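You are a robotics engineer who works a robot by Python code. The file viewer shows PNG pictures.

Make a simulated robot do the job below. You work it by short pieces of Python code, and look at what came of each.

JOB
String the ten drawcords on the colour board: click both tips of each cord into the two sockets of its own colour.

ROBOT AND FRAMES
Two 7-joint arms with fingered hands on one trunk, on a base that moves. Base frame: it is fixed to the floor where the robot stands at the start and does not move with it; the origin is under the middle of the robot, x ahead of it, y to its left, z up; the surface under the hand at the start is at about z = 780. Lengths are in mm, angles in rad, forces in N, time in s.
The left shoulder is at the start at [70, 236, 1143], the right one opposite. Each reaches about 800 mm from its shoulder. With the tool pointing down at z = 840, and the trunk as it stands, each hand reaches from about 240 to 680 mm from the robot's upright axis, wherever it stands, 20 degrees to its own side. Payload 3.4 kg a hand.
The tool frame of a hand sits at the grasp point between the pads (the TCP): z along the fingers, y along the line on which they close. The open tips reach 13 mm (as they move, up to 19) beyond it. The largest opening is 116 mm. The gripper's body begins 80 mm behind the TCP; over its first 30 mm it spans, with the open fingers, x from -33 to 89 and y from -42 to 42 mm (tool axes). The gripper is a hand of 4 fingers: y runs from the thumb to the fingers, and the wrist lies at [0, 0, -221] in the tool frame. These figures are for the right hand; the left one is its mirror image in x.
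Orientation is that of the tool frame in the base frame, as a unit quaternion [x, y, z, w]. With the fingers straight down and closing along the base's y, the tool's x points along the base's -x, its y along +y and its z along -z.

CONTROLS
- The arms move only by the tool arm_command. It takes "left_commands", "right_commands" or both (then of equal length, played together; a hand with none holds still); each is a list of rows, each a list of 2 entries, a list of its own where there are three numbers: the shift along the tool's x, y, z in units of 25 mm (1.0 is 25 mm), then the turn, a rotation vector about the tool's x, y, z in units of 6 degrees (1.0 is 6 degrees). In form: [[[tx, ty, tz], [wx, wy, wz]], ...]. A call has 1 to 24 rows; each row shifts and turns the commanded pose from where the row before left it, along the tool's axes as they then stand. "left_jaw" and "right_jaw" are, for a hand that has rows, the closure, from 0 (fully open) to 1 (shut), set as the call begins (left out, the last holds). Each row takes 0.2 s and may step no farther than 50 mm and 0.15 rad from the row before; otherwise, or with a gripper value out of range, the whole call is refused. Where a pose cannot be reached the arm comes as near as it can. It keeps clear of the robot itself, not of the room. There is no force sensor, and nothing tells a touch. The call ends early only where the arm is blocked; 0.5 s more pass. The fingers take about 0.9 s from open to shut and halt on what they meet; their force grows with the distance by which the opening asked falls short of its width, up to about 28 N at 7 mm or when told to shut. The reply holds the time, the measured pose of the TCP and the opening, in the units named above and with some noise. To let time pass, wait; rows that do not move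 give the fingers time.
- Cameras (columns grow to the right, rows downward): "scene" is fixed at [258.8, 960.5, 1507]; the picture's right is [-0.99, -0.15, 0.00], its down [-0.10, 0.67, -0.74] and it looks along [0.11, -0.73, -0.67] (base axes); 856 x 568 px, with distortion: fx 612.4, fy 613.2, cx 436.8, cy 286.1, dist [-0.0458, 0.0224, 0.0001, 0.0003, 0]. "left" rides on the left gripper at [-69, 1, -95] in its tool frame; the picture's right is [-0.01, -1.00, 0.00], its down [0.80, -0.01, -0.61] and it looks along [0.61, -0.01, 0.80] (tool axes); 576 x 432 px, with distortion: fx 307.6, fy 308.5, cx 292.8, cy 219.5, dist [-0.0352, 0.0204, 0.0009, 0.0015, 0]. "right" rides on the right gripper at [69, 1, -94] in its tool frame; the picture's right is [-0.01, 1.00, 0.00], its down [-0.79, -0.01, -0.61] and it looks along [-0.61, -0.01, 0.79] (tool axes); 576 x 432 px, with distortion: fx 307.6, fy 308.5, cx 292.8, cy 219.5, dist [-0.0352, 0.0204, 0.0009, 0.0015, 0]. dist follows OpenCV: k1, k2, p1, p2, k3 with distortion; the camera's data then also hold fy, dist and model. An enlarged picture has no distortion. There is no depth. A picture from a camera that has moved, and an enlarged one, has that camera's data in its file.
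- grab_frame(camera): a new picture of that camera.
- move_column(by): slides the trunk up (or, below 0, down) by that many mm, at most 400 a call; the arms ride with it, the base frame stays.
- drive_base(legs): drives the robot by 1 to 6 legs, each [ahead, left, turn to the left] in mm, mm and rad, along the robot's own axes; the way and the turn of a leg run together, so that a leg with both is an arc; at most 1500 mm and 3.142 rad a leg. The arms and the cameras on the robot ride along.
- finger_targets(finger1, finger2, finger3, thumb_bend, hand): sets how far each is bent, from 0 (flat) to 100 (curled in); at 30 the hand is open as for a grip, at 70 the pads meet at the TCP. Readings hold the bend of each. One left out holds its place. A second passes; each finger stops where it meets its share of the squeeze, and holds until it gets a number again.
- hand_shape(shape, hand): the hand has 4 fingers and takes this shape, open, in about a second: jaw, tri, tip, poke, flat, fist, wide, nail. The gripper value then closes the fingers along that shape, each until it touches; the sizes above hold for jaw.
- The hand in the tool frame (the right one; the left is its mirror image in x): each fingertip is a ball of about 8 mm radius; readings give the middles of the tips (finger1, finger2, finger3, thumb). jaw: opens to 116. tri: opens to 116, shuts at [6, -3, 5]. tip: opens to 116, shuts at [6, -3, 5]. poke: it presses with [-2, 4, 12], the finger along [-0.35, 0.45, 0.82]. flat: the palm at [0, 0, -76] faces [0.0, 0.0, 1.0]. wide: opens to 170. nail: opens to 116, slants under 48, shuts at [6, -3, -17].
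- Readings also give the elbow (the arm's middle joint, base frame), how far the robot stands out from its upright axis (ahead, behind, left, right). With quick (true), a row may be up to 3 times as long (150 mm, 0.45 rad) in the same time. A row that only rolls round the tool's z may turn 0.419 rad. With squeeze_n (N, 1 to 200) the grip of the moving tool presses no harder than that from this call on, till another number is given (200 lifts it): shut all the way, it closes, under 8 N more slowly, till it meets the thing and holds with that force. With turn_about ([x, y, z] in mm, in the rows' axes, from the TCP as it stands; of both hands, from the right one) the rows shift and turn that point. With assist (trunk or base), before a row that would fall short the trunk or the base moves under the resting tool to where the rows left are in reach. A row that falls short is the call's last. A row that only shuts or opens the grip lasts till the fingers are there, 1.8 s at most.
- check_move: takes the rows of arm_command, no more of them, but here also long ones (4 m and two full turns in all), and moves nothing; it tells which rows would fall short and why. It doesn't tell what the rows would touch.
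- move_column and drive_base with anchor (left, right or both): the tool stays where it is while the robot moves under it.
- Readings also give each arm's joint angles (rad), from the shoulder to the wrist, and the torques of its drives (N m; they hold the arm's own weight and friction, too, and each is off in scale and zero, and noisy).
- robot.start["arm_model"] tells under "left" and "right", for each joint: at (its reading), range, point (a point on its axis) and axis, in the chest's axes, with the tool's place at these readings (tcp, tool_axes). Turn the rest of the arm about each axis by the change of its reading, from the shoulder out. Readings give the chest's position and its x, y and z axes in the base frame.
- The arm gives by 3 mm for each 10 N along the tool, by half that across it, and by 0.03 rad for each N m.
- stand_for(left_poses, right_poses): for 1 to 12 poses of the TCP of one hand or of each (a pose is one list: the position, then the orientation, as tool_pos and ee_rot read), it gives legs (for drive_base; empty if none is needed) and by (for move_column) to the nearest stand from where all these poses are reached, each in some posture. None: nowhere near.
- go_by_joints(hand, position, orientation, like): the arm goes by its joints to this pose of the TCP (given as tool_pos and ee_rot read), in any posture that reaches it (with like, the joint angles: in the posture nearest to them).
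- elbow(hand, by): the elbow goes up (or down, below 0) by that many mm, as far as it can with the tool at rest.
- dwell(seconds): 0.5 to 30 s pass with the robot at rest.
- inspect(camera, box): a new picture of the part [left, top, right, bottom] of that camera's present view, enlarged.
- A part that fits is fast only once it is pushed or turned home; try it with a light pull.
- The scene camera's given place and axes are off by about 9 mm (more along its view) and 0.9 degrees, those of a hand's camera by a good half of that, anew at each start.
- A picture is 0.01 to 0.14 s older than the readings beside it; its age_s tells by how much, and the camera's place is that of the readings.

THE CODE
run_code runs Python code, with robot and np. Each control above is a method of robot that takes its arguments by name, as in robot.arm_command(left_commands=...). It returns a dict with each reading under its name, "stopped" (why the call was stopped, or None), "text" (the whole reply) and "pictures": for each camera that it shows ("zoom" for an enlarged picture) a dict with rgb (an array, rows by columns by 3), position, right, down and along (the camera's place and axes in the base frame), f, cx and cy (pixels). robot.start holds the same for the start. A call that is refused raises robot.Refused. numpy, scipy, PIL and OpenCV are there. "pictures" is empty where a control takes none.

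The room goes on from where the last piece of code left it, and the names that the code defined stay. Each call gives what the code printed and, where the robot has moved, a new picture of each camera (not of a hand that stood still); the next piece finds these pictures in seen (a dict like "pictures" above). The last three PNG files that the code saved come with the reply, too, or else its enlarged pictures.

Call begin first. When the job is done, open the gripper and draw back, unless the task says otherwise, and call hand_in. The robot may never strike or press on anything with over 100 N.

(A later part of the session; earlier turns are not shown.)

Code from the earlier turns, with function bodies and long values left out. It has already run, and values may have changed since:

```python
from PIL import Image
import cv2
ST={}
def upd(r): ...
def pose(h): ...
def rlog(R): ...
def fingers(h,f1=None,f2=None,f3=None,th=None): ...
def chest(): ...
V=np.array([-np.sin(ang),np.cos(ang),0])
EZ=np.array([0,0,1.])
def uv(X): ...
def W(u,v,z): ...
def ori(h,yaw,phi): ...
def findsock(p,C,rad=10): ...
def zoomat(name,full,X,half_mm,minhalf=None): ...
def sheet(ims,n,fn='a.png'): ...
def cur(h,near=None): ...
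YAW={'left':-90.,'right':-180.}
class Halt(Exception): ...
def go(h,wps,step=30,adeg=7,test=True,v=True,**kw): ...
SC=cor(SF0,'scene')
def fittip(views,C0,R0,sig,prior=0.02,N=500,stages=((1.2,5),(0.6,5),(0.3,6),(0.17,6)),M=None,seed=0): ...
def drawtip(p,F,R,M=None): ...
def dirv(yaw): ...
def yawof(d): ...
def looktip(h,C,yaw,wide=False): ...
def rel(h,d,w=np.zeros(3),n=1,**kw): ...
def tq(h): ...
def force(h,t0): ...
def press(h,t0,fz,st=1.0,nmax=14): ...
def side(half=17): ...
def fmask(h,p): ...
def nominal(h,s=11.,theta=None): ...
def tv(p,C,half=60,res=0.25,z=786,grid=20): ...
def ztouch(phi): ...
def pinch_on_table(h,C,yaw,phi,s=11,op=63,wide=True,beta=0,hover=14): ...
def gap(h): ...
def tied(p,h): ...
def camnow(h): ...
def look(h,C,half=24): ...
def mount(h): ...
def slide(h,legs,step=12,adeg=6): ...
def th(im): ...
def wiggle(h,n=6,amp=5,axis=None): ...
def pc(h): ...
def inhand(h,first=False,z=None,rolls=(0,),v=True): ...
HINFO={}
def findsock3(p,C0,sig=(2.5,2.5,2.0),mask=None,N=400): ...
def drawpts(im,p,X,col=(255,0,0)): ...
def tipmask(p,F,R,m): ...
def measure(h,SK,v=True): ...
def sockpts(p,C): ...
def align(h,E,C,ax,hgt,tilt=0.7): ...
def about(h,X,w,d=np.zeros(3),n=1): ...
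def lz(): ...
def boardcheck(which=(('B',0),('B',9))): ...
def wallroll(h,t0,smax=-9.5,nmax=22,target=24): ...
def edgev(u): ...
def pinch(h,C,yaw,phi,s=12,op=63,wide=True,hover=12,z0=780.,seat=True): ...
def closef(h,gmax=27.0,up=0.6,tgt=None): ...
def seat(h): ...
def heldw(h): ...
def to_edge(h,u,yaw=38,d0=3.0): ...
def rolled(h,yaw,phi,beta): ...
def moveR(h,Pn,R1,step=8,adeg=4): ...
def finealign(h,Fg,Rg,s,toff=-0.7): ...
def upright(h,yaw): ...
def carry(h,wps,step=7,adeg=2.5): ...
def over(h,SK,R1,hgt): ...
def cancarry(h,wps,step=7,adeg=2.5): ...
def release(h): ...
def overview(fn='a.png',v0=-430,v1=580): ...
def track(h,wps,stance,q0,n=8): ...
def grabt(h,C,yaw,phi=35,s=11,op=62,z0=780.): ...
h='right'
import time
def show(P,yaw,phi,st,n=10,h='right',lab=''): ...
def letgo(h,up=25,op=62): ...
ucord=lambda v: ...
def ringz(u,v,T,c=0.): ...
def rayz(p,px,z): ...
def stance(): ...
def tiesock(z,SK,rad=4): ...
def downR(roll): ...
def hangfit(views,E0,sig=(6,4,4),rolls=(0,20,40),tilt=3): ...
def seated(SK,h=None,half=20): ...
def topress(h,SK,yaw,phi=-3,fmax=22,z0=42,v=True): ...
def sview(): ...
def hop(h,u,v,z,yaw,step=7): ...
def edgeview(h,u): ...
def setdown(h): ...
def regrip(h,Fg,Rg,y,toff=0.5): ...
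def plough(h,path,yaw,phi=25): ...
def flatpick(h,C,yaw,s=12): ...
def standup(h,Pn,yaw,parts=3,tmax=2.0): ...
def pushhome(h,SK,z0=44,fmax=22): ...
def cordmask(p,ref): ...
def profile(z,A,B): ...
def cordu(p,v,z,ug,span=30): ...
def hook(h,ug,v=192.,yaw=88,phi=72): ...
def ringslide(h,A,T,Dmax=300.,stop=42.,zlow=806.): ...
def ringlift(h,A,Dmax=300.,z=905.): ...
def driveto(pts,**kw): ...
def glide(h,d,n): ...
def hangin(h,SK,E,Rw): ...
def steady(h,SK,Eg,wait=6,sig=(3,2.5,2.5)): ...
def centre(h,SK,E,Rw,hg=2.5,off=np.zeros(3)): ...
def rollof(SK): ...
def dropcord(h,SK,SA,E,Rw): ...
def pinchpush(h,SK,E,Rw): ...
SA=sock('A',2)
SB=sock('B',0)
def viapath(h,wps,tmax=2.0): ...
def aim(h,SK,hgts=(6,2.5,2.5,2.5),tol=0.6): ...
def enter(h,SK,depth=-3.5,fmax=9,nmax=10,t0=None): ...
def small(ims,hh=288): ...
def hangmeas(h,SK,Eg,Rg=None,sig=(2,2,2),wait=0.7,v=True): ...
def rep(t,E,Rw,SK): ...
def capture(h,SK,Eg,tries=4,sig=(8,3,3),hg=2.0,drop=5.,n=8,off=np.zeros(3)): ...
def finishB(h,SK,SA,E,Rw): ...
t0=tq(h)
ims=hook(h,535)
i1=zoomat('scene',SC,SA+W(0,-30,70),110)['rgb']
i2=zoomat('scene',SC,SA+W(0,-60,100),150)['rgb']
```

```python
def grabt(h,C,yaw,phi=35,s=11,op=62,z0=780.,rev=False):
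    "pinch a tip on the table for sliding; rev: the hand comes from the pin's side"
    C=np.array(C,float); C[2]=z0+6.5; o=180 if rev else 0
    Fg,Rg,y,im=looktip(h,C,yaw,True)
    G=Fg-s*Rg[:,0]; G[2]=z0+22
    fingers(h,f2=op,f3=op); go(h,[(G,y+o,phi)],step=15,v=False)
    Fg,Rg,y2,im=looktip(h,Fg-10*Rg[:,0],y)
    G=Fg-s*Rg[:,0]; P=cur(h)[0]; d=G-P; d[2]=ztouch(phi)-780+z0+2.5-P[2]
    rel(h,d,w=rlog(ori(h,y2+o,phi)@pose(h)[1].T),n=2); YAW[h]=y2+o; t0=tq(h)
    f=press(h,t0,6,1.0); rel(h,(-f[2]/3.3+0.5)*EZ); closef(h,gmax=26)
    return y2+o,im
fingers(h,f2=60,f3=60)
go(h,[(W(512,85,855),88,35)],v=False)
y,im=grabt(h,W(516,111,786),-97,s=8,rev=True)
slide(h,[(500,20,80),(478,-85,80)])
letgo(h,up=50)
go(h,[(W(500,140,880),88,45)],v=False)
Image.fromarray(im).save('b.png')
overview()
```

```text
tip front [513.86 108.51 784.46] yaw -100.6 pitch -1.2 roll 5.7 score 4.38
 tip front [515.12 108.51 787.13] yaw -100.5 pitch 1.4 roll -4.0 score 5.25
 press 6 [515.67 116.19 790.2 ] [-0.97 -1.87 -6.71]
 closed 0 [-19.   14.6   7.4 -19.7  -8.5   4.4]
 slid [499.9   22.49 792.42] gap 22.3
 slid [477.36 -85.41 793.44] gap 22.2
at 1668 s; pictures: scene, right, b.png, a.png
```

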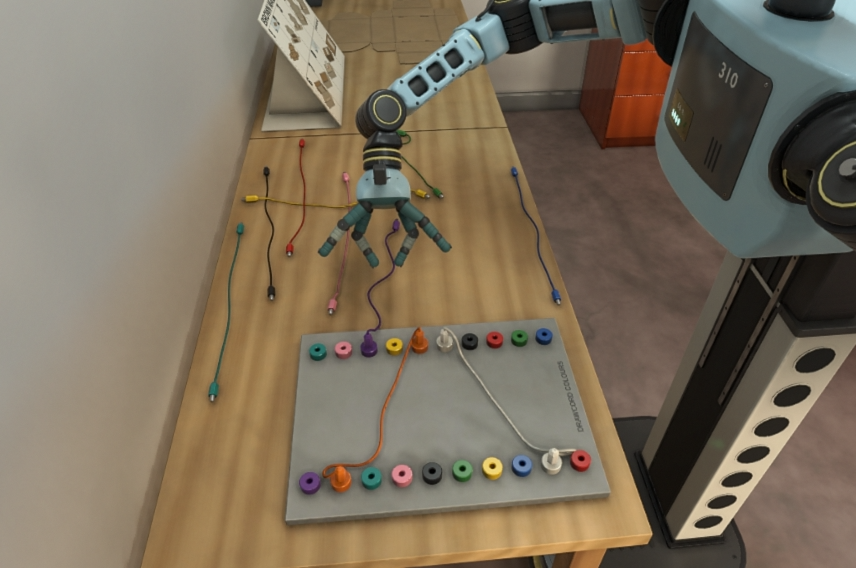

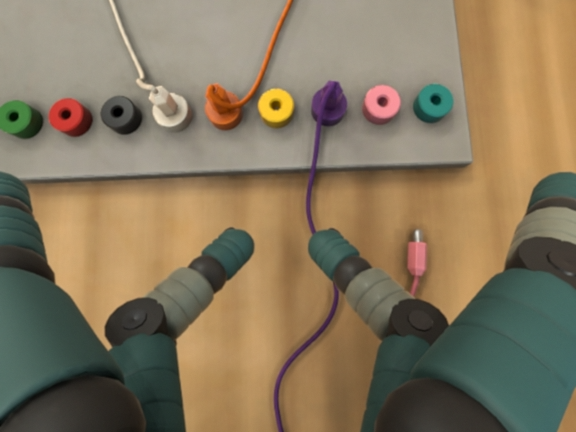

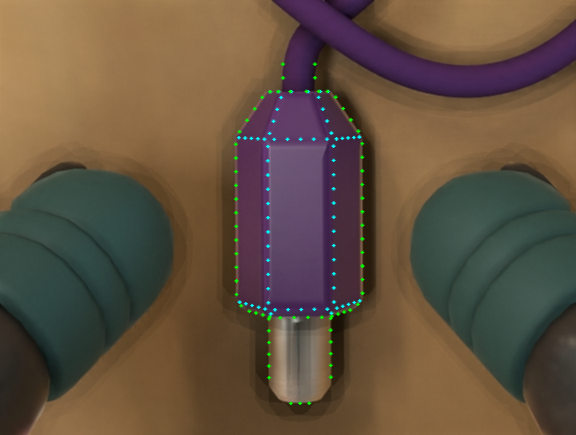

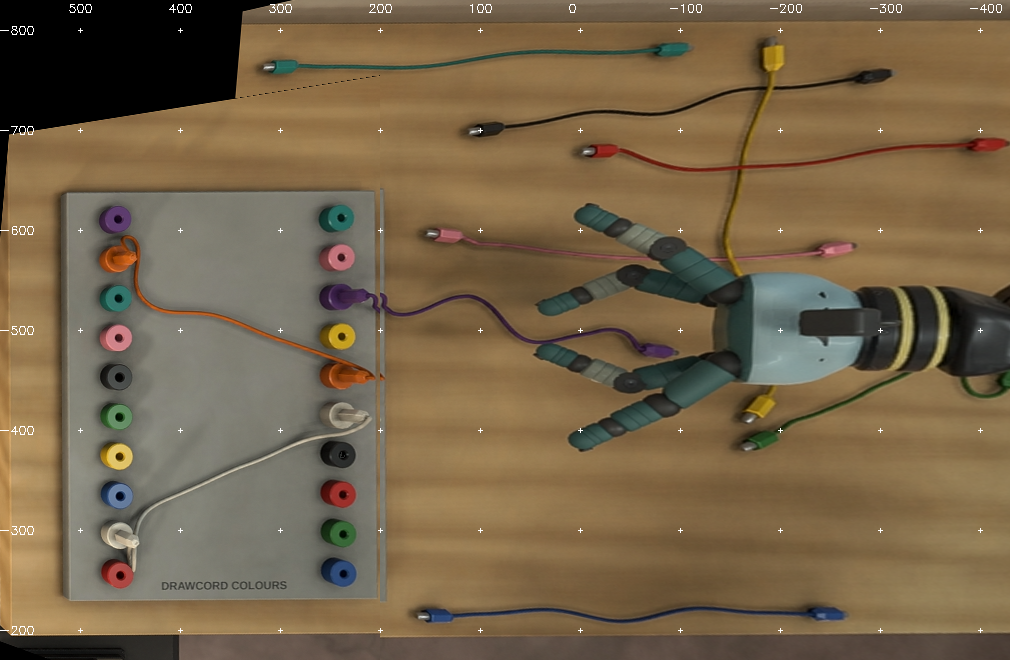

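```python
def ringslide(h,A,T,Dmax=300.,stop=42.,zlow=806.):
    "slide the ring from near A toward the tail T of the free tip"
    AT=A+26*EZ; d=T-AT; d[2]=0; L=np.linalg.norm(d); d/=L; yaw=yawof(-d)%360
    P=cur(h)[0]; P1=AT+d*110; P1[2]=802
    D=min(L-stop,Dmax-2); P2=AT+d*D; P2[2]=zlow
    if gap(h)<16.2: fingers(h,f2=73,f3=73)
    go(h,[(P1,(yaw+YAW[h])/2,35)],step=8,adeg=5,v=False); g1=gap(h); fingers(h,f2=73,f3=73); i1=look(h,cur(h)[0],60)['rgb']
    go(h,[(P2,yaw,22)],step=10,v=False); print(' gaps %.1f %.1f'%(g1,gap(h)),'L %.0f'%L)
    return [i1,robot.grab_frame(camera=h)['pictures'][h]['rgb']]
ims=hook(h,519)
ims+=ringslide(h,SA,W(483,-62,780))
ims.append(ringlift(h,SA))
sheet(small(ims[1:]),5)
```

```text
cord at u 520.0 contrast 60
 press 6 [521.2  187.75 786.54] [ 0.35  0.29 -4.74]
 closed 1 [-18.1   8.    3.9 -19.5  -8.9   5.2]
 gap 16.9
 gaps 15.0 12.6 L 315
right pinch [486.73 -37.21 905.77] err [-0.75  0.16  0.77] yaw 80.9 phi 14.9 q [ 1.35  1.11 -1.58  1.67  1.66 -1.21  0.67] elb [ 212. -212. 1191.]
at 1693 s; pictures: scene, right, a.png
```

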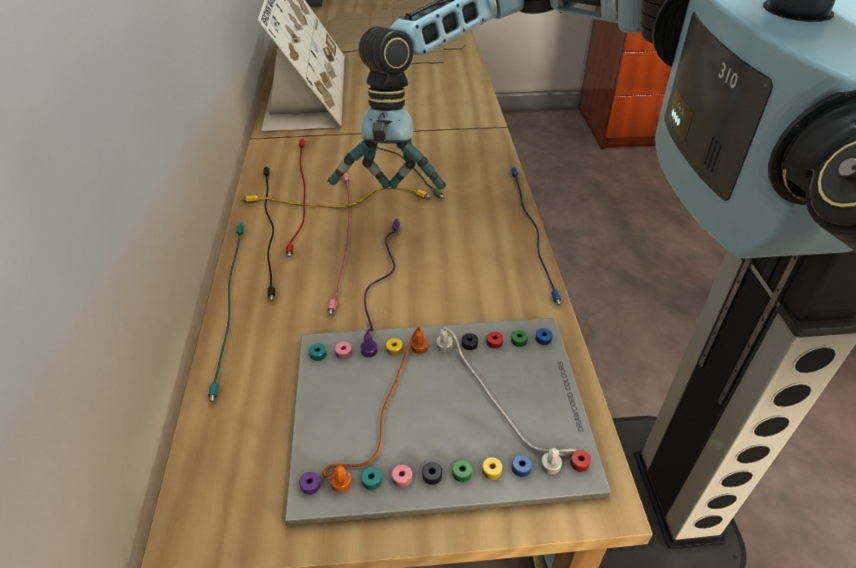

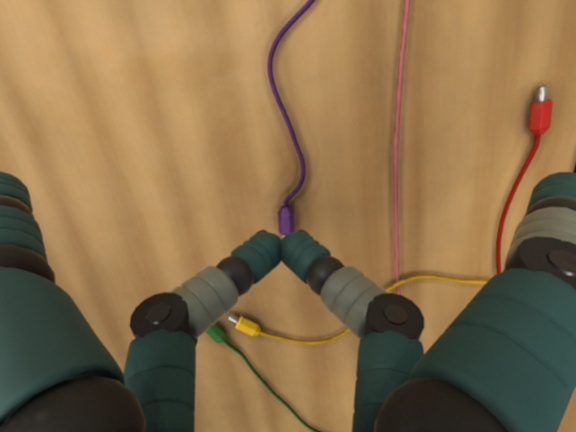

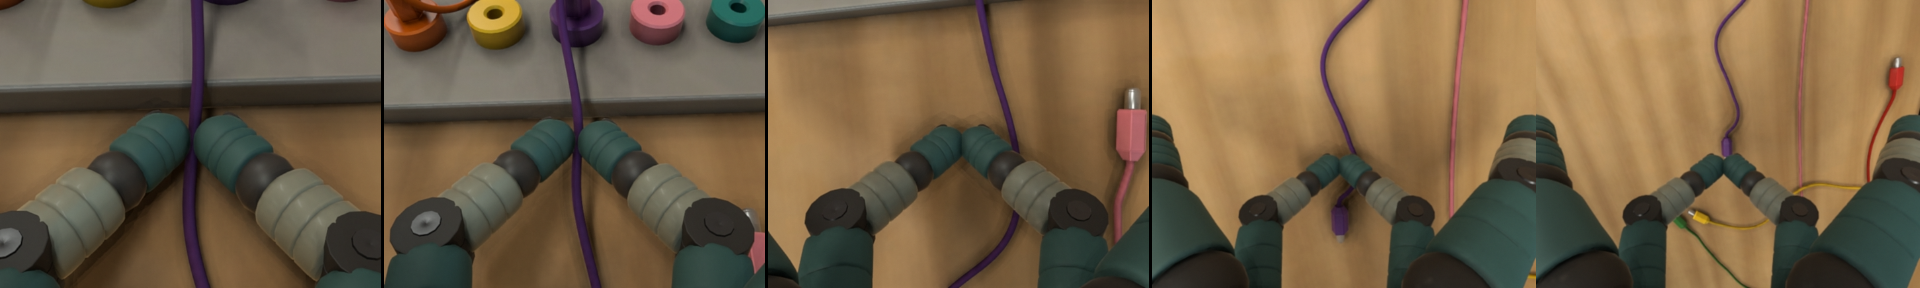

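```python
def hook(h,ug,v=195.5,yaw=89,phi=76):
    fingers(h,f2=58,f3=58)
    go(h,[(W(ug,v-25,845),yaw,55)],v=False)
    z=look(h,W(ug,v,793),45); u,sc=cordu(z,v-3,792,ug,25); print(' cord at u %.1f contrast %.0f'%(u,sc))
    ims=[drawpts(z['rgb'].copy(),z,[W(u,v-3,792)])]
    go(h,[(W(u,v-4,812),yaw,phi)],step=12,v=False)
    P,R=pose(h); rel(h,W(u,v-4,790.5)-(P+R@pc(h)),n=4); t0=tq(h)
    f=press(h,t0,4,1.0,nmax=7); rel(h,(-f[2]/3.3+0.8)*EZ)
    P,R=pose(h); rel(h,(v-(P+R@pc(h))@V)*V); print(' at',uv(cur(h)[0]),force(h,t0))
    closef(h,gmax=17,up=0.4,tgt=73); fingers(h,f2=73,f3=73); print(' gap %.1f'%gap(h))
    ims.append(look(h,cur(h)[0],30)['rgb'])
    rel(h,W(0,-6,14),n=4); fingers(h,f2=73,f3=73); rel(h,W(10,-10,8),n=3); print(' gap %.1f'%gap(h))
    ims.append(look(h,cur(h)[0],40)['rgb'])
    return ims
fingers(h,f2=58,f3=58)
go(h,[(W(520,140,860),88,45)],v=False)
ims=hook(h,528)
sheet(small(ims),3)
```

```text
cord at u 532.5 contrast 69
 press 6 [529.63 192.8  791.48] [-0.84 -0.21 -0.84]
 at [529.23 193.27 792.38] [-1.38  2.02 -0.27]
 closed 1 [-18.7   4.3   1.4 -18.4  -9.7   5.1]
 gap 13.8
 gap 12.7
at 1713 s; pictures: scene, right, a.png
```

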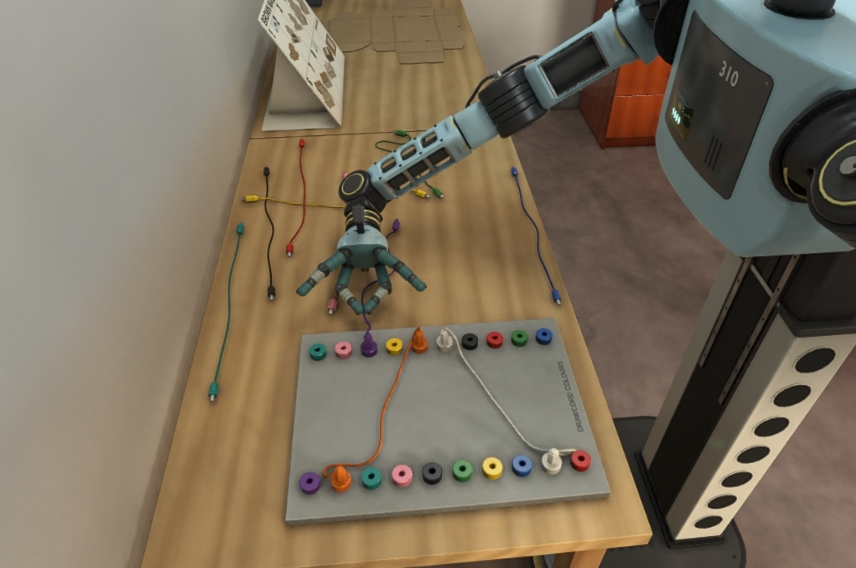

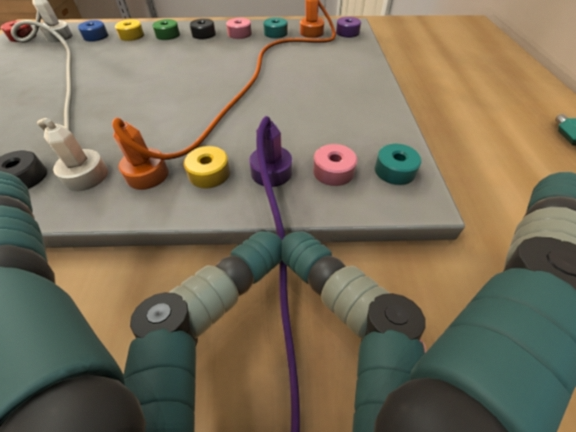

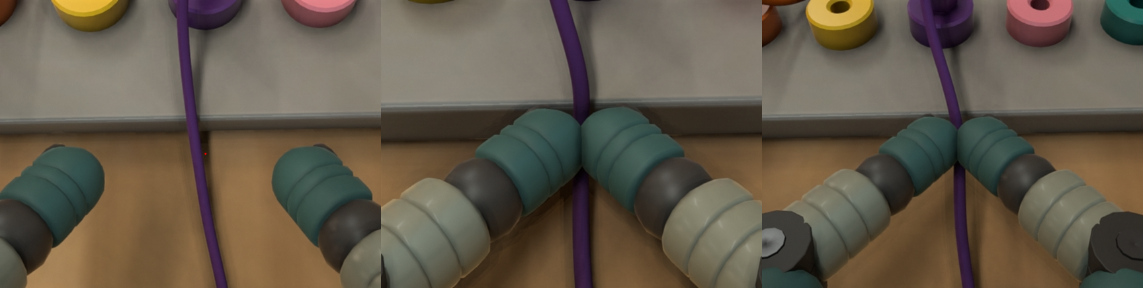

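```python
print(ST['right_joint angles'])
def send(h,rows,**kw):
    for i in range(0,len(rows),24):
        r=upd(robot.arm_command(**{h+'_commands':rows[i:i+24]},**kw))
        if r['stopped']: raise Halt(r['stopped'])
        if 'out of reach' in r['text']: raise Halt(' '.join(l for l in r['text'].split('\n') if 'reach' in l))
    return r
def trunk(z):
    d=z-chest()[0][2]
    if abs(d)>15: upd(robot.move_column(by=float(d),anchor='right'))
    print(' chest z %.0f'%chest()[0][2])
fingers(h,f2=58,f3=58)
go(h,[(W(525,160,850),88,55)],v=False)
trunk(1140)
ims=hook(h,528)
sheet(small(ims),3)
```

```text
[0.829, 0.297, -1.04, 0.436, 2.428, -1.347, -0.494]
 chest z 1141
 cord at u 537.0 contrast 63
 press 6 [536.73 191.88 786.08] [ 0.91  0.7  -4.91]
 at [537.46 195.04 786.18] [-0.15  1.3  -0.18]
 closed 0 [-19.    1.    0.8 -18.7 -15.1   4.8]
 gap 11.8
 gap 12.1
at 1732 s; pictures: scene, right, left, a.png
```

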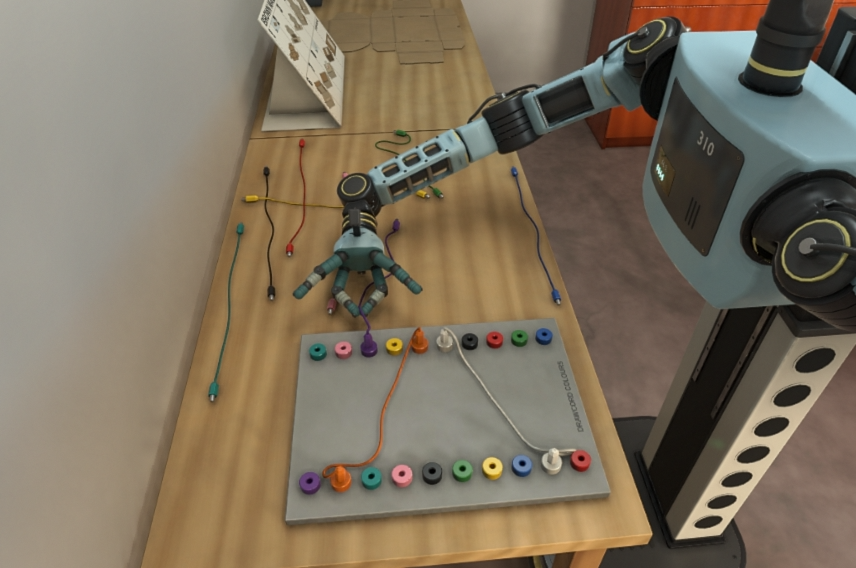

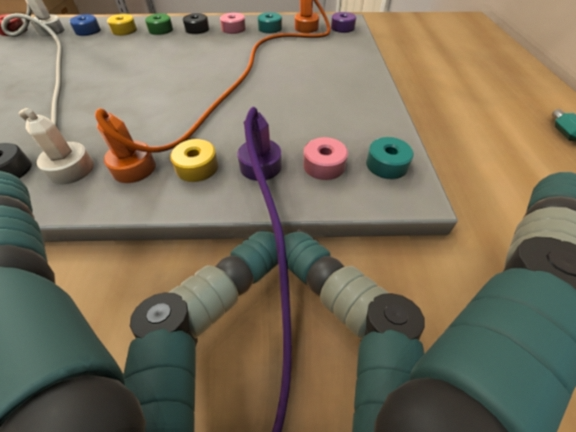

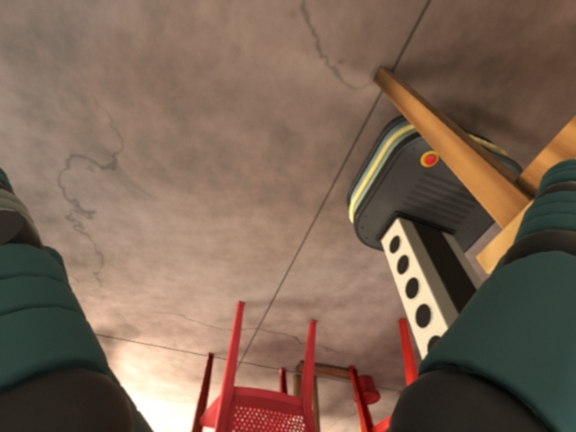

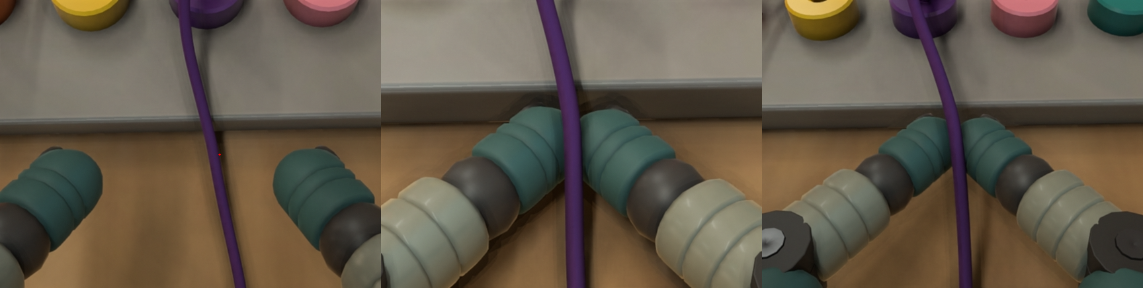

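```python
ims=ringslide(h,SA,W(483,-62,780))
trunk(1220)
ims.append(ringlift(h,SA))
Image.fromarray(np.hstack(small(ims))).save('b.png')
go(h,[(W(510,70,960),90,15),(W(550,150,1000),110,10),(W(570,190,1005),135,5)],step=12,adeg=4,v=False)
driveto([(-45,255),(-45,380)])
go(h,[(W(550,380,970),140,5)],step=10,v=False)
driveto([(-45,380,32)],anchor='right'); trunk(1180)
go(h,[(SB+7*dirv(140)+W(0,0,108),140,0)],step=6,adeg=3)
E,Rw=capture(h,SB,SB+28*EZ)
```

```text
gaps 12.1 12.1 L 315
 chest z 1222
right pinch [487.24 -37.02 905.15] err [0.57 0.22 0.15] yaw 80.8 phi 14.9 q [ 1.3   1.11 -1.52  1.67  1.63 -1.22  0.67] elb [ 213. -213. 1186.]
 base -45 249 0 pinch [ 526.9   189.83 1003.  ] q [ 1.57  0.24 -1.53  1.07  1.64 -1.6   0.05]
 base -45 386 0 pinch [ 526.9   321.39 1003.84] q [ 1.57  0.24 -1.53  1.07  1.64 -1.6   0.05]
 base -42 388 32 pinch [549.21 380.47 971.12] q [ 1.51  1.06 -1.56  1.64  1.62 -1.5   0.26]
 chest z 1181
right pinch [604.32 473.59 912.75] err [ 0.38  0.5  -1.24] yaw 140.0 phi 0.1 q [ 1.49  0.61 -1.57  1.11  1.53 -1.5   0.18] elb [ 415.  234. 1162.]
hang [ 0.7  -0.8  26.64] axis [-0.02 -0.04] roll 41 sc 3.78 t 1785.2
centred [-0.22  0.01  1.42] axis [-0.05  0.1 ] roll 41 sc 3.24 t 1795.8
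  down [-1.84  0.95 -1.93] axis [-0.03 -0.04] roll 42 sc 2.88 t 1798.0
centred [-0.14 -0.12  1.83] axis [-0.05  0.18] roll 43 sc 3.33 t 1819.1
  down [-2.41  0.73 -1.13] axis [-0.08  0.03] roll 41 sc 2.87 t 1821.4
centred [-0.29  0.32  2.74] axis [-0.04  0.17] roll 44 sc 3.26 t 1842.1
  down [ 0.33 -1.06 -1.43] axis [-0.03  0.17] roll 42 sc 3.26 t 1844.5
Traceback (most recent call last):
  File "code164", line 10, in <module>
    E,Rw=capture(h,SB,SB+28*EZ)
         ~~~~~~~^^^^^^^^^^^^^^^
  File "code151", line 16, in capture
    E,Rw,im0=centre(h,SK,E,Rw,hg,off); s0=HINFO['sc']; rep('centred',E,Rw,SK); z0=E[2]-SK[2]
             ~~~~~~^^^^^^^^^^^^^^^^^^
  File "code138", line 15, in centre
    raise Halt('not centred')
Halt: not centred
at 1873 s; pictures: scene, right, left, b.png, a.png
```

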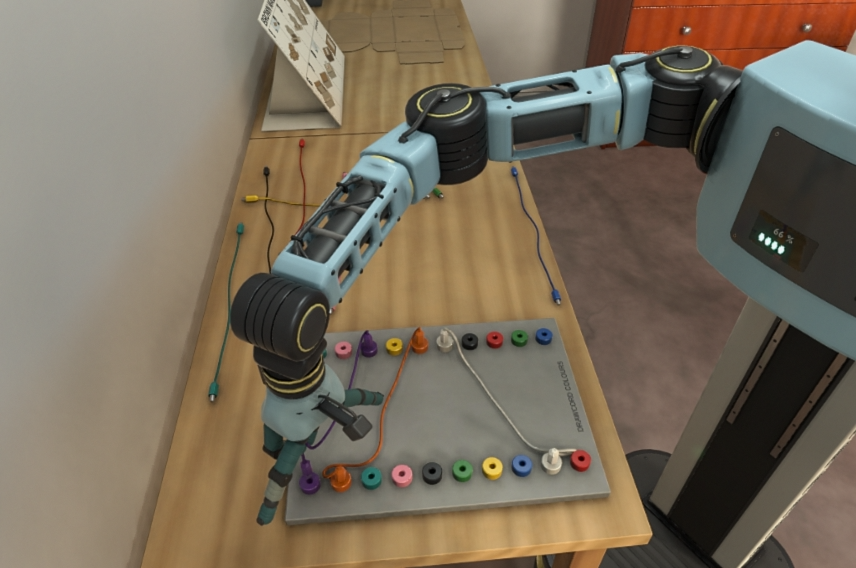

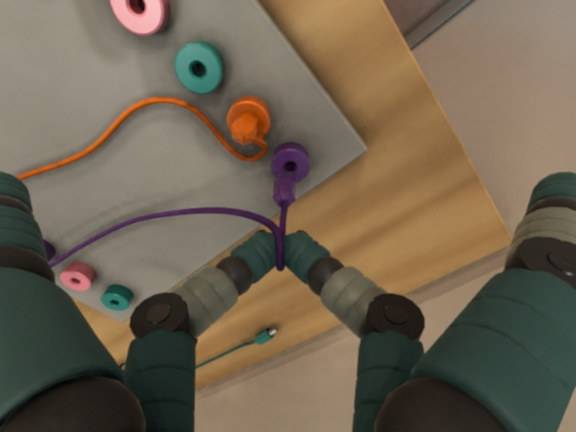

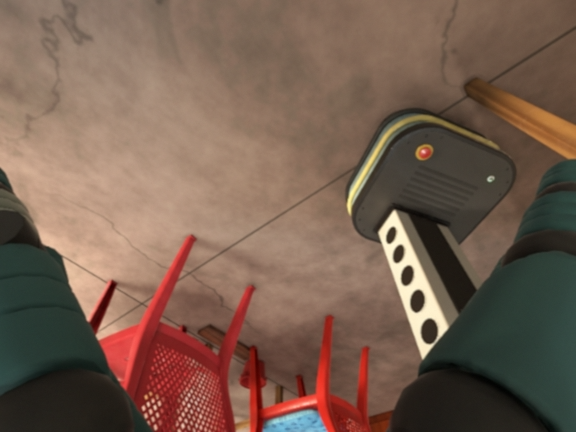

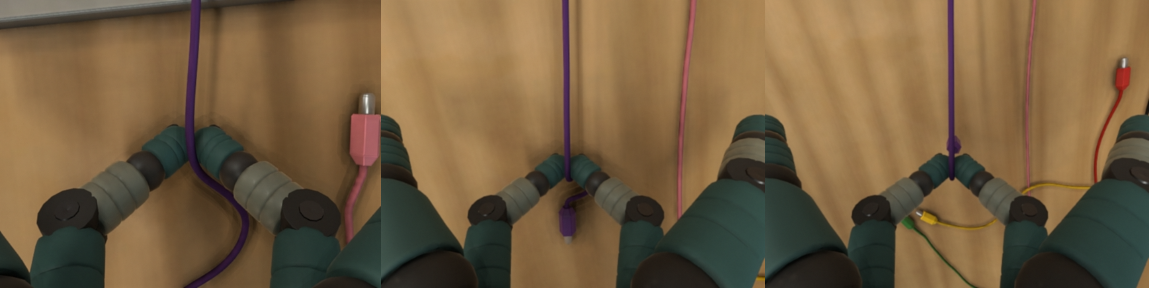

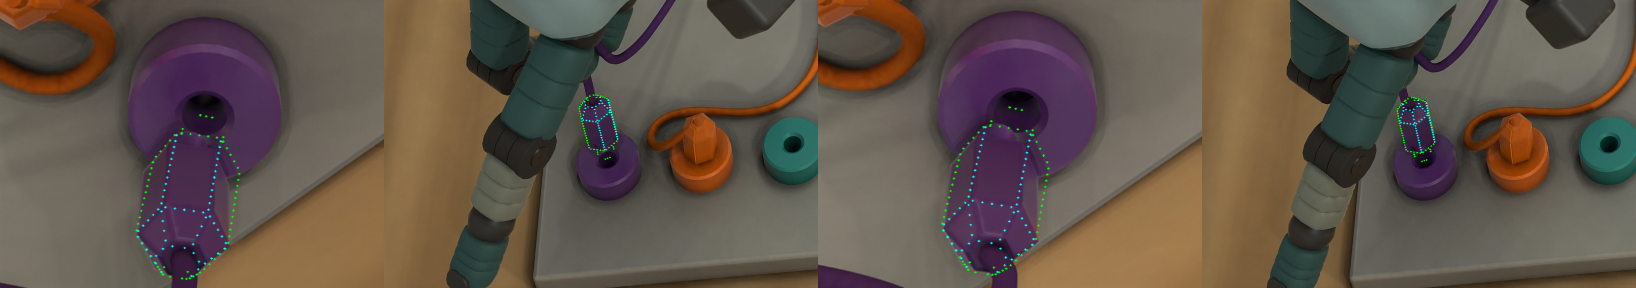

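```python
def handoff(h,SK):
    "hand's pinch point as tied to the socket by the hand camera"
    z=look(h,SK+4*EZ,24); C,sc,Pm=findsock3(z,SK,sig=(2.5,2.5,0.3)); return cur(h)[0]-(C-SK)
def highmeas(h,SK,Eg,wait=6,sig=(8,3,3)):
    upd(robot.dwell(seconds=wait)); prev=None
    for k in range(5):
        M=(Eg+SK)/2+12*EZ; hf=max(26,(Eg[2]-SK[2])/2+26)
        z=look(h,M,hf*0.85); Ph=cur(h)[0]; a1,o1,s1=tiesock(z,SK); a2,o2,s2=tiesock(zoomat('scene',SC,M,hf),SK,1.0)
        F,Rw,sc,mu=hangfit([a1,a2],Eg,sig,tilt=0.7); E=F+10*Rw[:,0]; HINFO['sc']=sc
        im=np.hstack([cv2.resize(drawtip(a1,F,Rw),(384,288)),cv2.resize(drawtip(a2,F,Rw),(434,288))])
        if prev is not None and np.linalg.norm(E-prev)<0.9:
            E=(E+prev)/2; return E,Rw,E-(Ph-W(o1[0],o1[1],0)),im
        prev=E; Eg=E; upd(robot.dwell(seconds=0.75 if k%2==0 else 3))
    Image.fromarray(im).save('a.png'); raise Halt('not steady')
def capture(h,SK,Eg,tries=3,hg=2.5):
    for k in range(tries):
        E,Rw,hang,im0=highmeas(h,SK,Eg); rep('hang',E,Rw,SK); s0=HINFO['sc']
        glide(h,SK+hg*EZ-E,14)
        for j in range(4):
            upd(robot.dwell(seconds=1.5)); z=look(h,SK+12*EZ,24); Ph=cur(h)[0]; a1,o1,s1=tiesock(z,SK)
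            e=Ph-W(o1[0],o1[1],0)+hang-SK
            if np.linalg.norm(e[:2])<0.6: break
            glide(h,-e*np.array([1,1,0]),6)
        upd(robot.dwell(seconds=1.5)); print(' centred',uv(e))
        i1=cv2.resize(drawtip(a1,SK+e-10*Rw[:,0],Rw),(384,288))
        glide(h,-(e[2]+3.5)*EZ,10); glide(h,-7*EZ,5); upd(robot.dwell(seconds=0.5))
        a1,o1,s1=tiesock(look(h,SK+12*EZ,24),SK); a2,o2,s2=tiesock(zoomat('scene',SC,SK+12*EZ,26),SK,1.0); best=None
        for kk,ro in enumerate((0,20,40)):
            o=fittip([a1,a2],SK+19.5*EZ,downR(ro),[0.5,1.2,1.2,10,3,3],prior=0.02,N=300,stages=((0.8,4),(0.4,5),(0.2,6)),seed=kk)
            if best is None or o[2]>best[2]: best=o
        F,Rw,sc,mu=best; E=F+10*Rw[:,0]; HINFO['sc']=sc; rep('  down',E,Rw,SK)
        sheet([np.hstack([im0[:,:384],i1,cv2.resize(drawtip(a1,F,Rw),(384,288)),cv2.resize(drawtip(a2,F,Rw),(434,288))])],1)
        if np.linalg.norm((E-SK)[:2])<1.5 and Rw[2,0]<-0.988 and sc>0.78*s0: return E,Rw
        glide(h,36*EZ,16); Eg=SK+26*EZ
    raise Halt('not captured')
glide(h,20*EZ,12)
E,Rw=capture(h,SB,cur(h)[0]-7*dirv(140)-80*EZ)
```

```text
hang [ 0.96 -3.77 22.66] axis [-0.01 -0.  ] roll 40 sc 4.01 t 1882.7
 centred [-0.34  0.44  2.06]
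  down [ 0.92  2.11 -0.38] axis [0.04 0.04] roll 45 sc 2.59 t 1896.1
hang [-0.54  2.24 26.36] axis [-0. -0.] roll 37 sc 3.74 t 1915.0
 centred [-0.3  -0.17  2.86]
  down [ 0.11 -0.36 -0.18] axis [-0.02  0.02] roll 34 sc 2.54 t 1927.7
hang [-0.59 -0.46 24.59] axis [-0.   -0.01] roll 26 sc 3.65 t 1942.4
 centred [0.2  0.37 4.19]
  down [-2.24  0.39 -0.57] axis [-0.07  0.02] roll 22 sc 2.62 t 1952.5
Traceback (most recent call last):
  File "code165", line 37, in <module>
    E,Rw=capture(h,SB,cur(h)[0]-7*dirv(140)-80*EZ)
         ~~~~~~~^^^^^^^^^^^^^^^^^^^^^^^^^^^^^^^^^^
  File "code165", line 35, in capture
    raise Halt('not captured')
Halt: not captured
at 1956 s; pictures: scene, right, a.png
```

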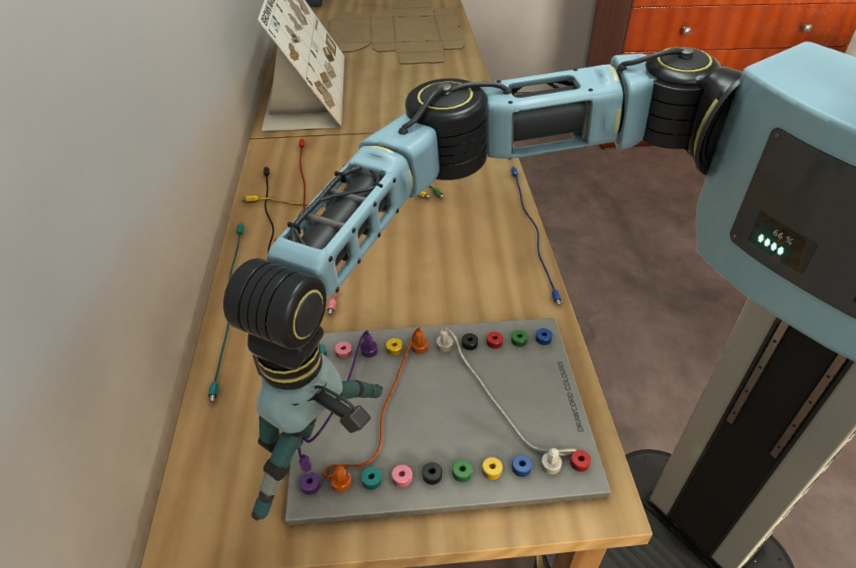

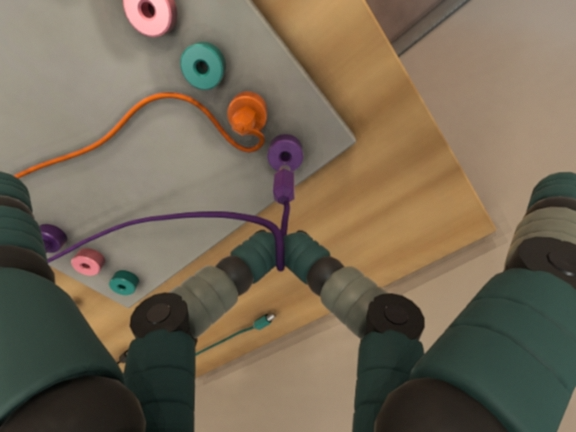

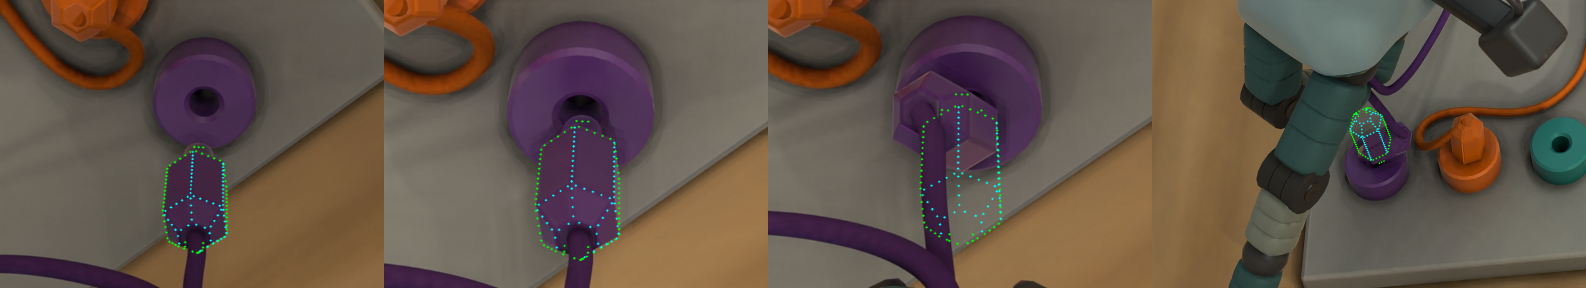

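```python
STAT=[]
def capture(h,SK,Eg,modes=((0,10),(1.3,10),(0,4),(1.3,16)),hg=2.5):
    for k,(off,n) in enumerate(modes):
        E,Rw,hang,im0=highmeas(h,SK,Eg,wait=7); s0=HINFO['sc']; ro=yawof(Rw[:,1])%60
        if k==0: rep('hang',E,Rw,SK)
        T=SK+off*dirv(225); glide(h,T+hg*EZ-E,14)
        for j in range(4):
            upd(robot.dwell(seconds=1.5)); z=look(h,SK+12*EZ,24); Ph=cur(h)[0]; a1,o1,s1=tiesock(z,SK)
            e=Ph-W(o1[0],o1[1],0)+hang-T
            if np.linalg.norm(e[:2])<0.6: break
            glide(h,-e*np.array([1,1,0]),6)
        upd(robot.dwell(seconds=1.0))
        i1=cv2.resize(drawtip(a1,T+e-10*Rw[:,0],Rw),(384,288))
        glide(h,-(e[2]+3.5)*EZ,n); glide(h,-7*EZ,5); upd(robot.dwell(seconds=0.5))
        a1,o1,s1=tiesock(look(h,SK+12*EZ,24),SK); a2,o2,s2=tiesock(zoomat('scene',SC,SK+12*EZ,26),SK,1.0); best=None
        for kk,r_ in enumerate((0,20,40)):
            o=fittip([a1,a2],SK+19.5*EZ,downR(r_),[0.5,1.2,1.2,10,3,3],prior=0.02,N=300,stages=((0.8,4),(0.4,5),(0.2,6)),seed=kk)
            if best is None or o[2]>best[2]: best=o
        F,Rw,sc,mu=best; E=F+10*Rw[:,0]; HINFO['sc']=sc
        ok=np.linalg.norm((E-SK)[:2])<1.5 and Rw[2,0]<-0.988 and sc>0.78*s0
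        STAT.append((off,n,round(ro),ok)); rep(' off %.1f n %d roll %.0f %s'%(off,n,ro,'IN' if ok else 'out'),E,Rw,SK)
        sheet([np.hstack([im0[:,:384],i1,cv2.resize(drawtip(a1,F,Rw),(384,288)),cv2.resize(drawtip(a2,F,Rw),(434,288))])],1)
        if ok: return E,Rw
        glide(h,34*EZ,16); Eg=SK+24*EZ
    raise Halt('not captured')
t0=time.time()
try: E,Rw=capture(h,SB,SB+25*EZ,modes=((1.3,10),(0,4),(1.3,16),(0,8)))
finally: print(time.time()-t0)
```

```text
hang [ 0.56 -0.03 24.15] axis [ 0.   -0.02] roll 22 sc 3.85 t 1967.0
 off 1.3 n 10 roll 22 out [-2.19  3.27 -0.58] axis [-0.06  0.04] roll 14 sc 2.19 t 1976.8
 off 0.0 n 4 roll 45 IN [ 0.02 -0.   -0.68] axis [-0.01  0.03] roll 25 sc 3.53 t 2006.9
125.78759980201721
at 2007 s; pictures: scene, right, a.png
```

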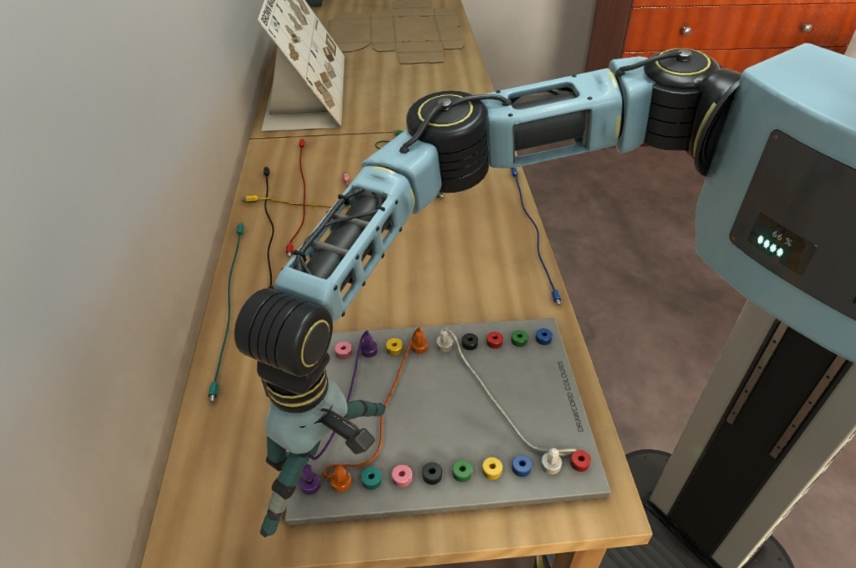

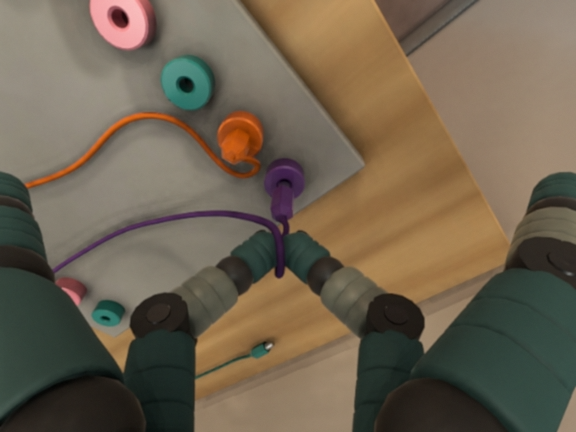

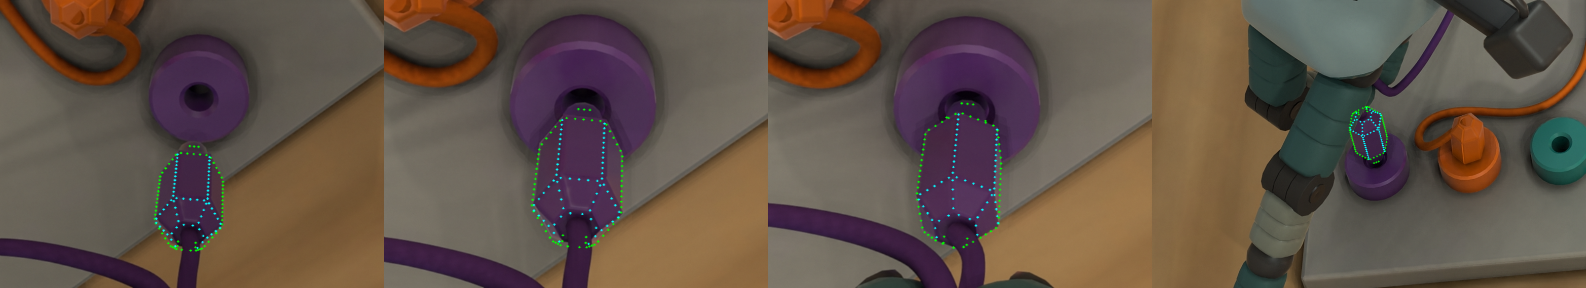

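```python
def ringpress(h,SK,E,Rw,fmax=22):
    fingers(h,f2=74,f3=74)
    tl=(E-34*Rw[:,0]-SK)*np.array([0.7,0.7,0])
    P,R=pose(h); glide(h,SK+tl+52*EZ-(P+R@pc(h)),10)
    z=look(h,SK+14*EZ,28); P,R=pose(h); C,sc=findsock(z,SK,4); ims=[z['rgb']]
    if np.linalg.norm(C-SK)>3.5: print('socket fit off',uv(C-SK)); C=SK
    glide(h,C+tl+47*EZ-(P+R@pc(h)),4); rel(h,-2*EZ); t0=tq(h); log=[]
    for k in range(26):
        rel(h,-(1.6 if not log or log[-1][1]<14 else 1.3)*EZ); f=force(h,t0); P,R=pose(h); log.append(((P+R@pc(h))[2]-SK[2],-f[2],gap(h)))
        if len(ims)==1 and log[-1][0]<38: ims.append(look(h,SK+14*EZ,28)['rgb'])
        if -f[2]>fmax or log[-1][0]<26: break
    ims.append(look(h,SK+14*EZ,28)['rgb'])
    print(' press',' '.join('%.1f/%.0f'%l[:2] for l in log),'gap %.1f'%gap(h))
    rel(h,14*EZ,n=3); ims.append(look(h,SK+14*EZ,28)['rgb'])
    sheet(small(ims),4); return log
log=ringpress(h,SB,E,Rw)
```

```text
press 43.1/0 42.2/0 39.8/1 40.1/2 38.5/3 36.5/4 35.0/4 36.3/6 34.3/7 32.4/5 30.8/7 30.3/7 30.6/13 29.2/15 29.8/20 30.6/20 30.5/23 gap 10.8
at 2025 s; pictures: scene, right, a.png
```

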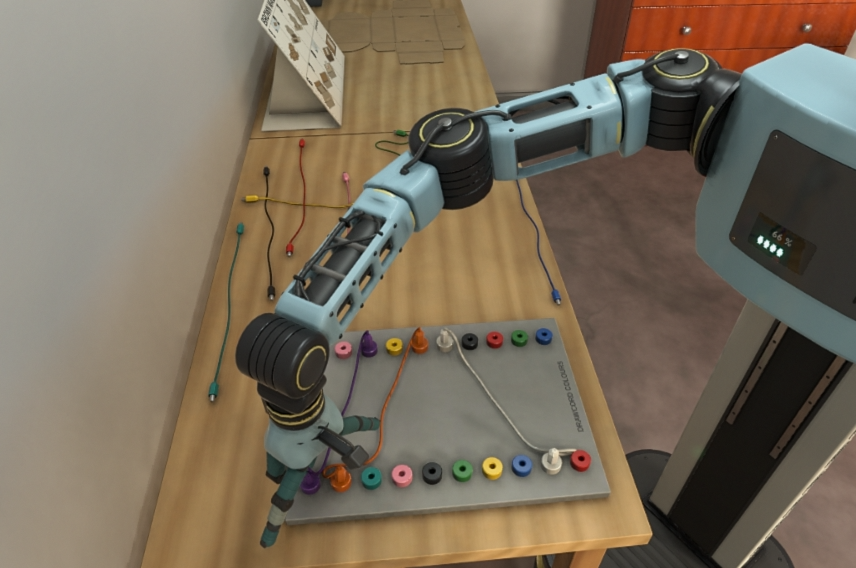

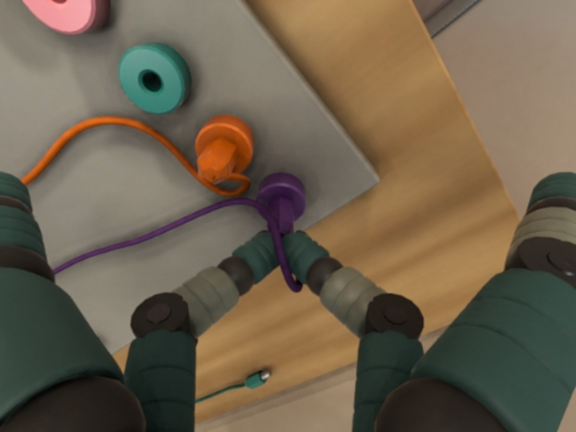

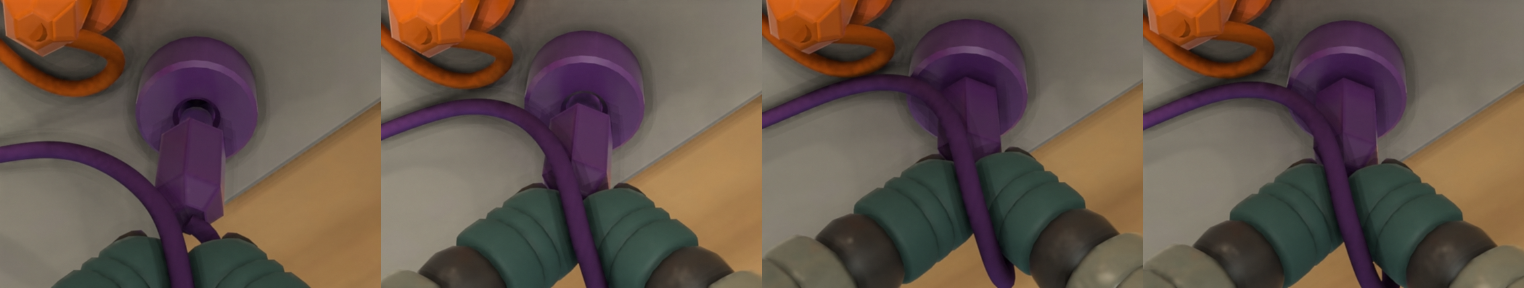

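```python
def letcord(h,SK,SA):
    d=SA-SK; d/=np.linalg.norm(d)
    go(h,[(SK+20*d+56*EZ,YAW[h],0),(SK+65*d+42*EZ,YAW[h],0)],step=8,v=False)
    fingers(h,f2=55,f3=55); upd(robot.dwell(seconds=0.5))
    go(h,[(SK+65*d+65*EZ,YAW[h],0),(SK-12*dirv(YAW[h])+75*EZ,YAW[h],-8)],step=10,v=False)
    d1,i2=seated(SK,h); return i2
i2=letcord(h,SB,SA); Image.fromarray(i2).save('a.png')
```

```text
shoulder-socket [ 0.12 -0.29  1.39] axis [-0.   -0.01 -1.  ] sc 2.52
at 2032 s; pictures: scene, right, a.png
```

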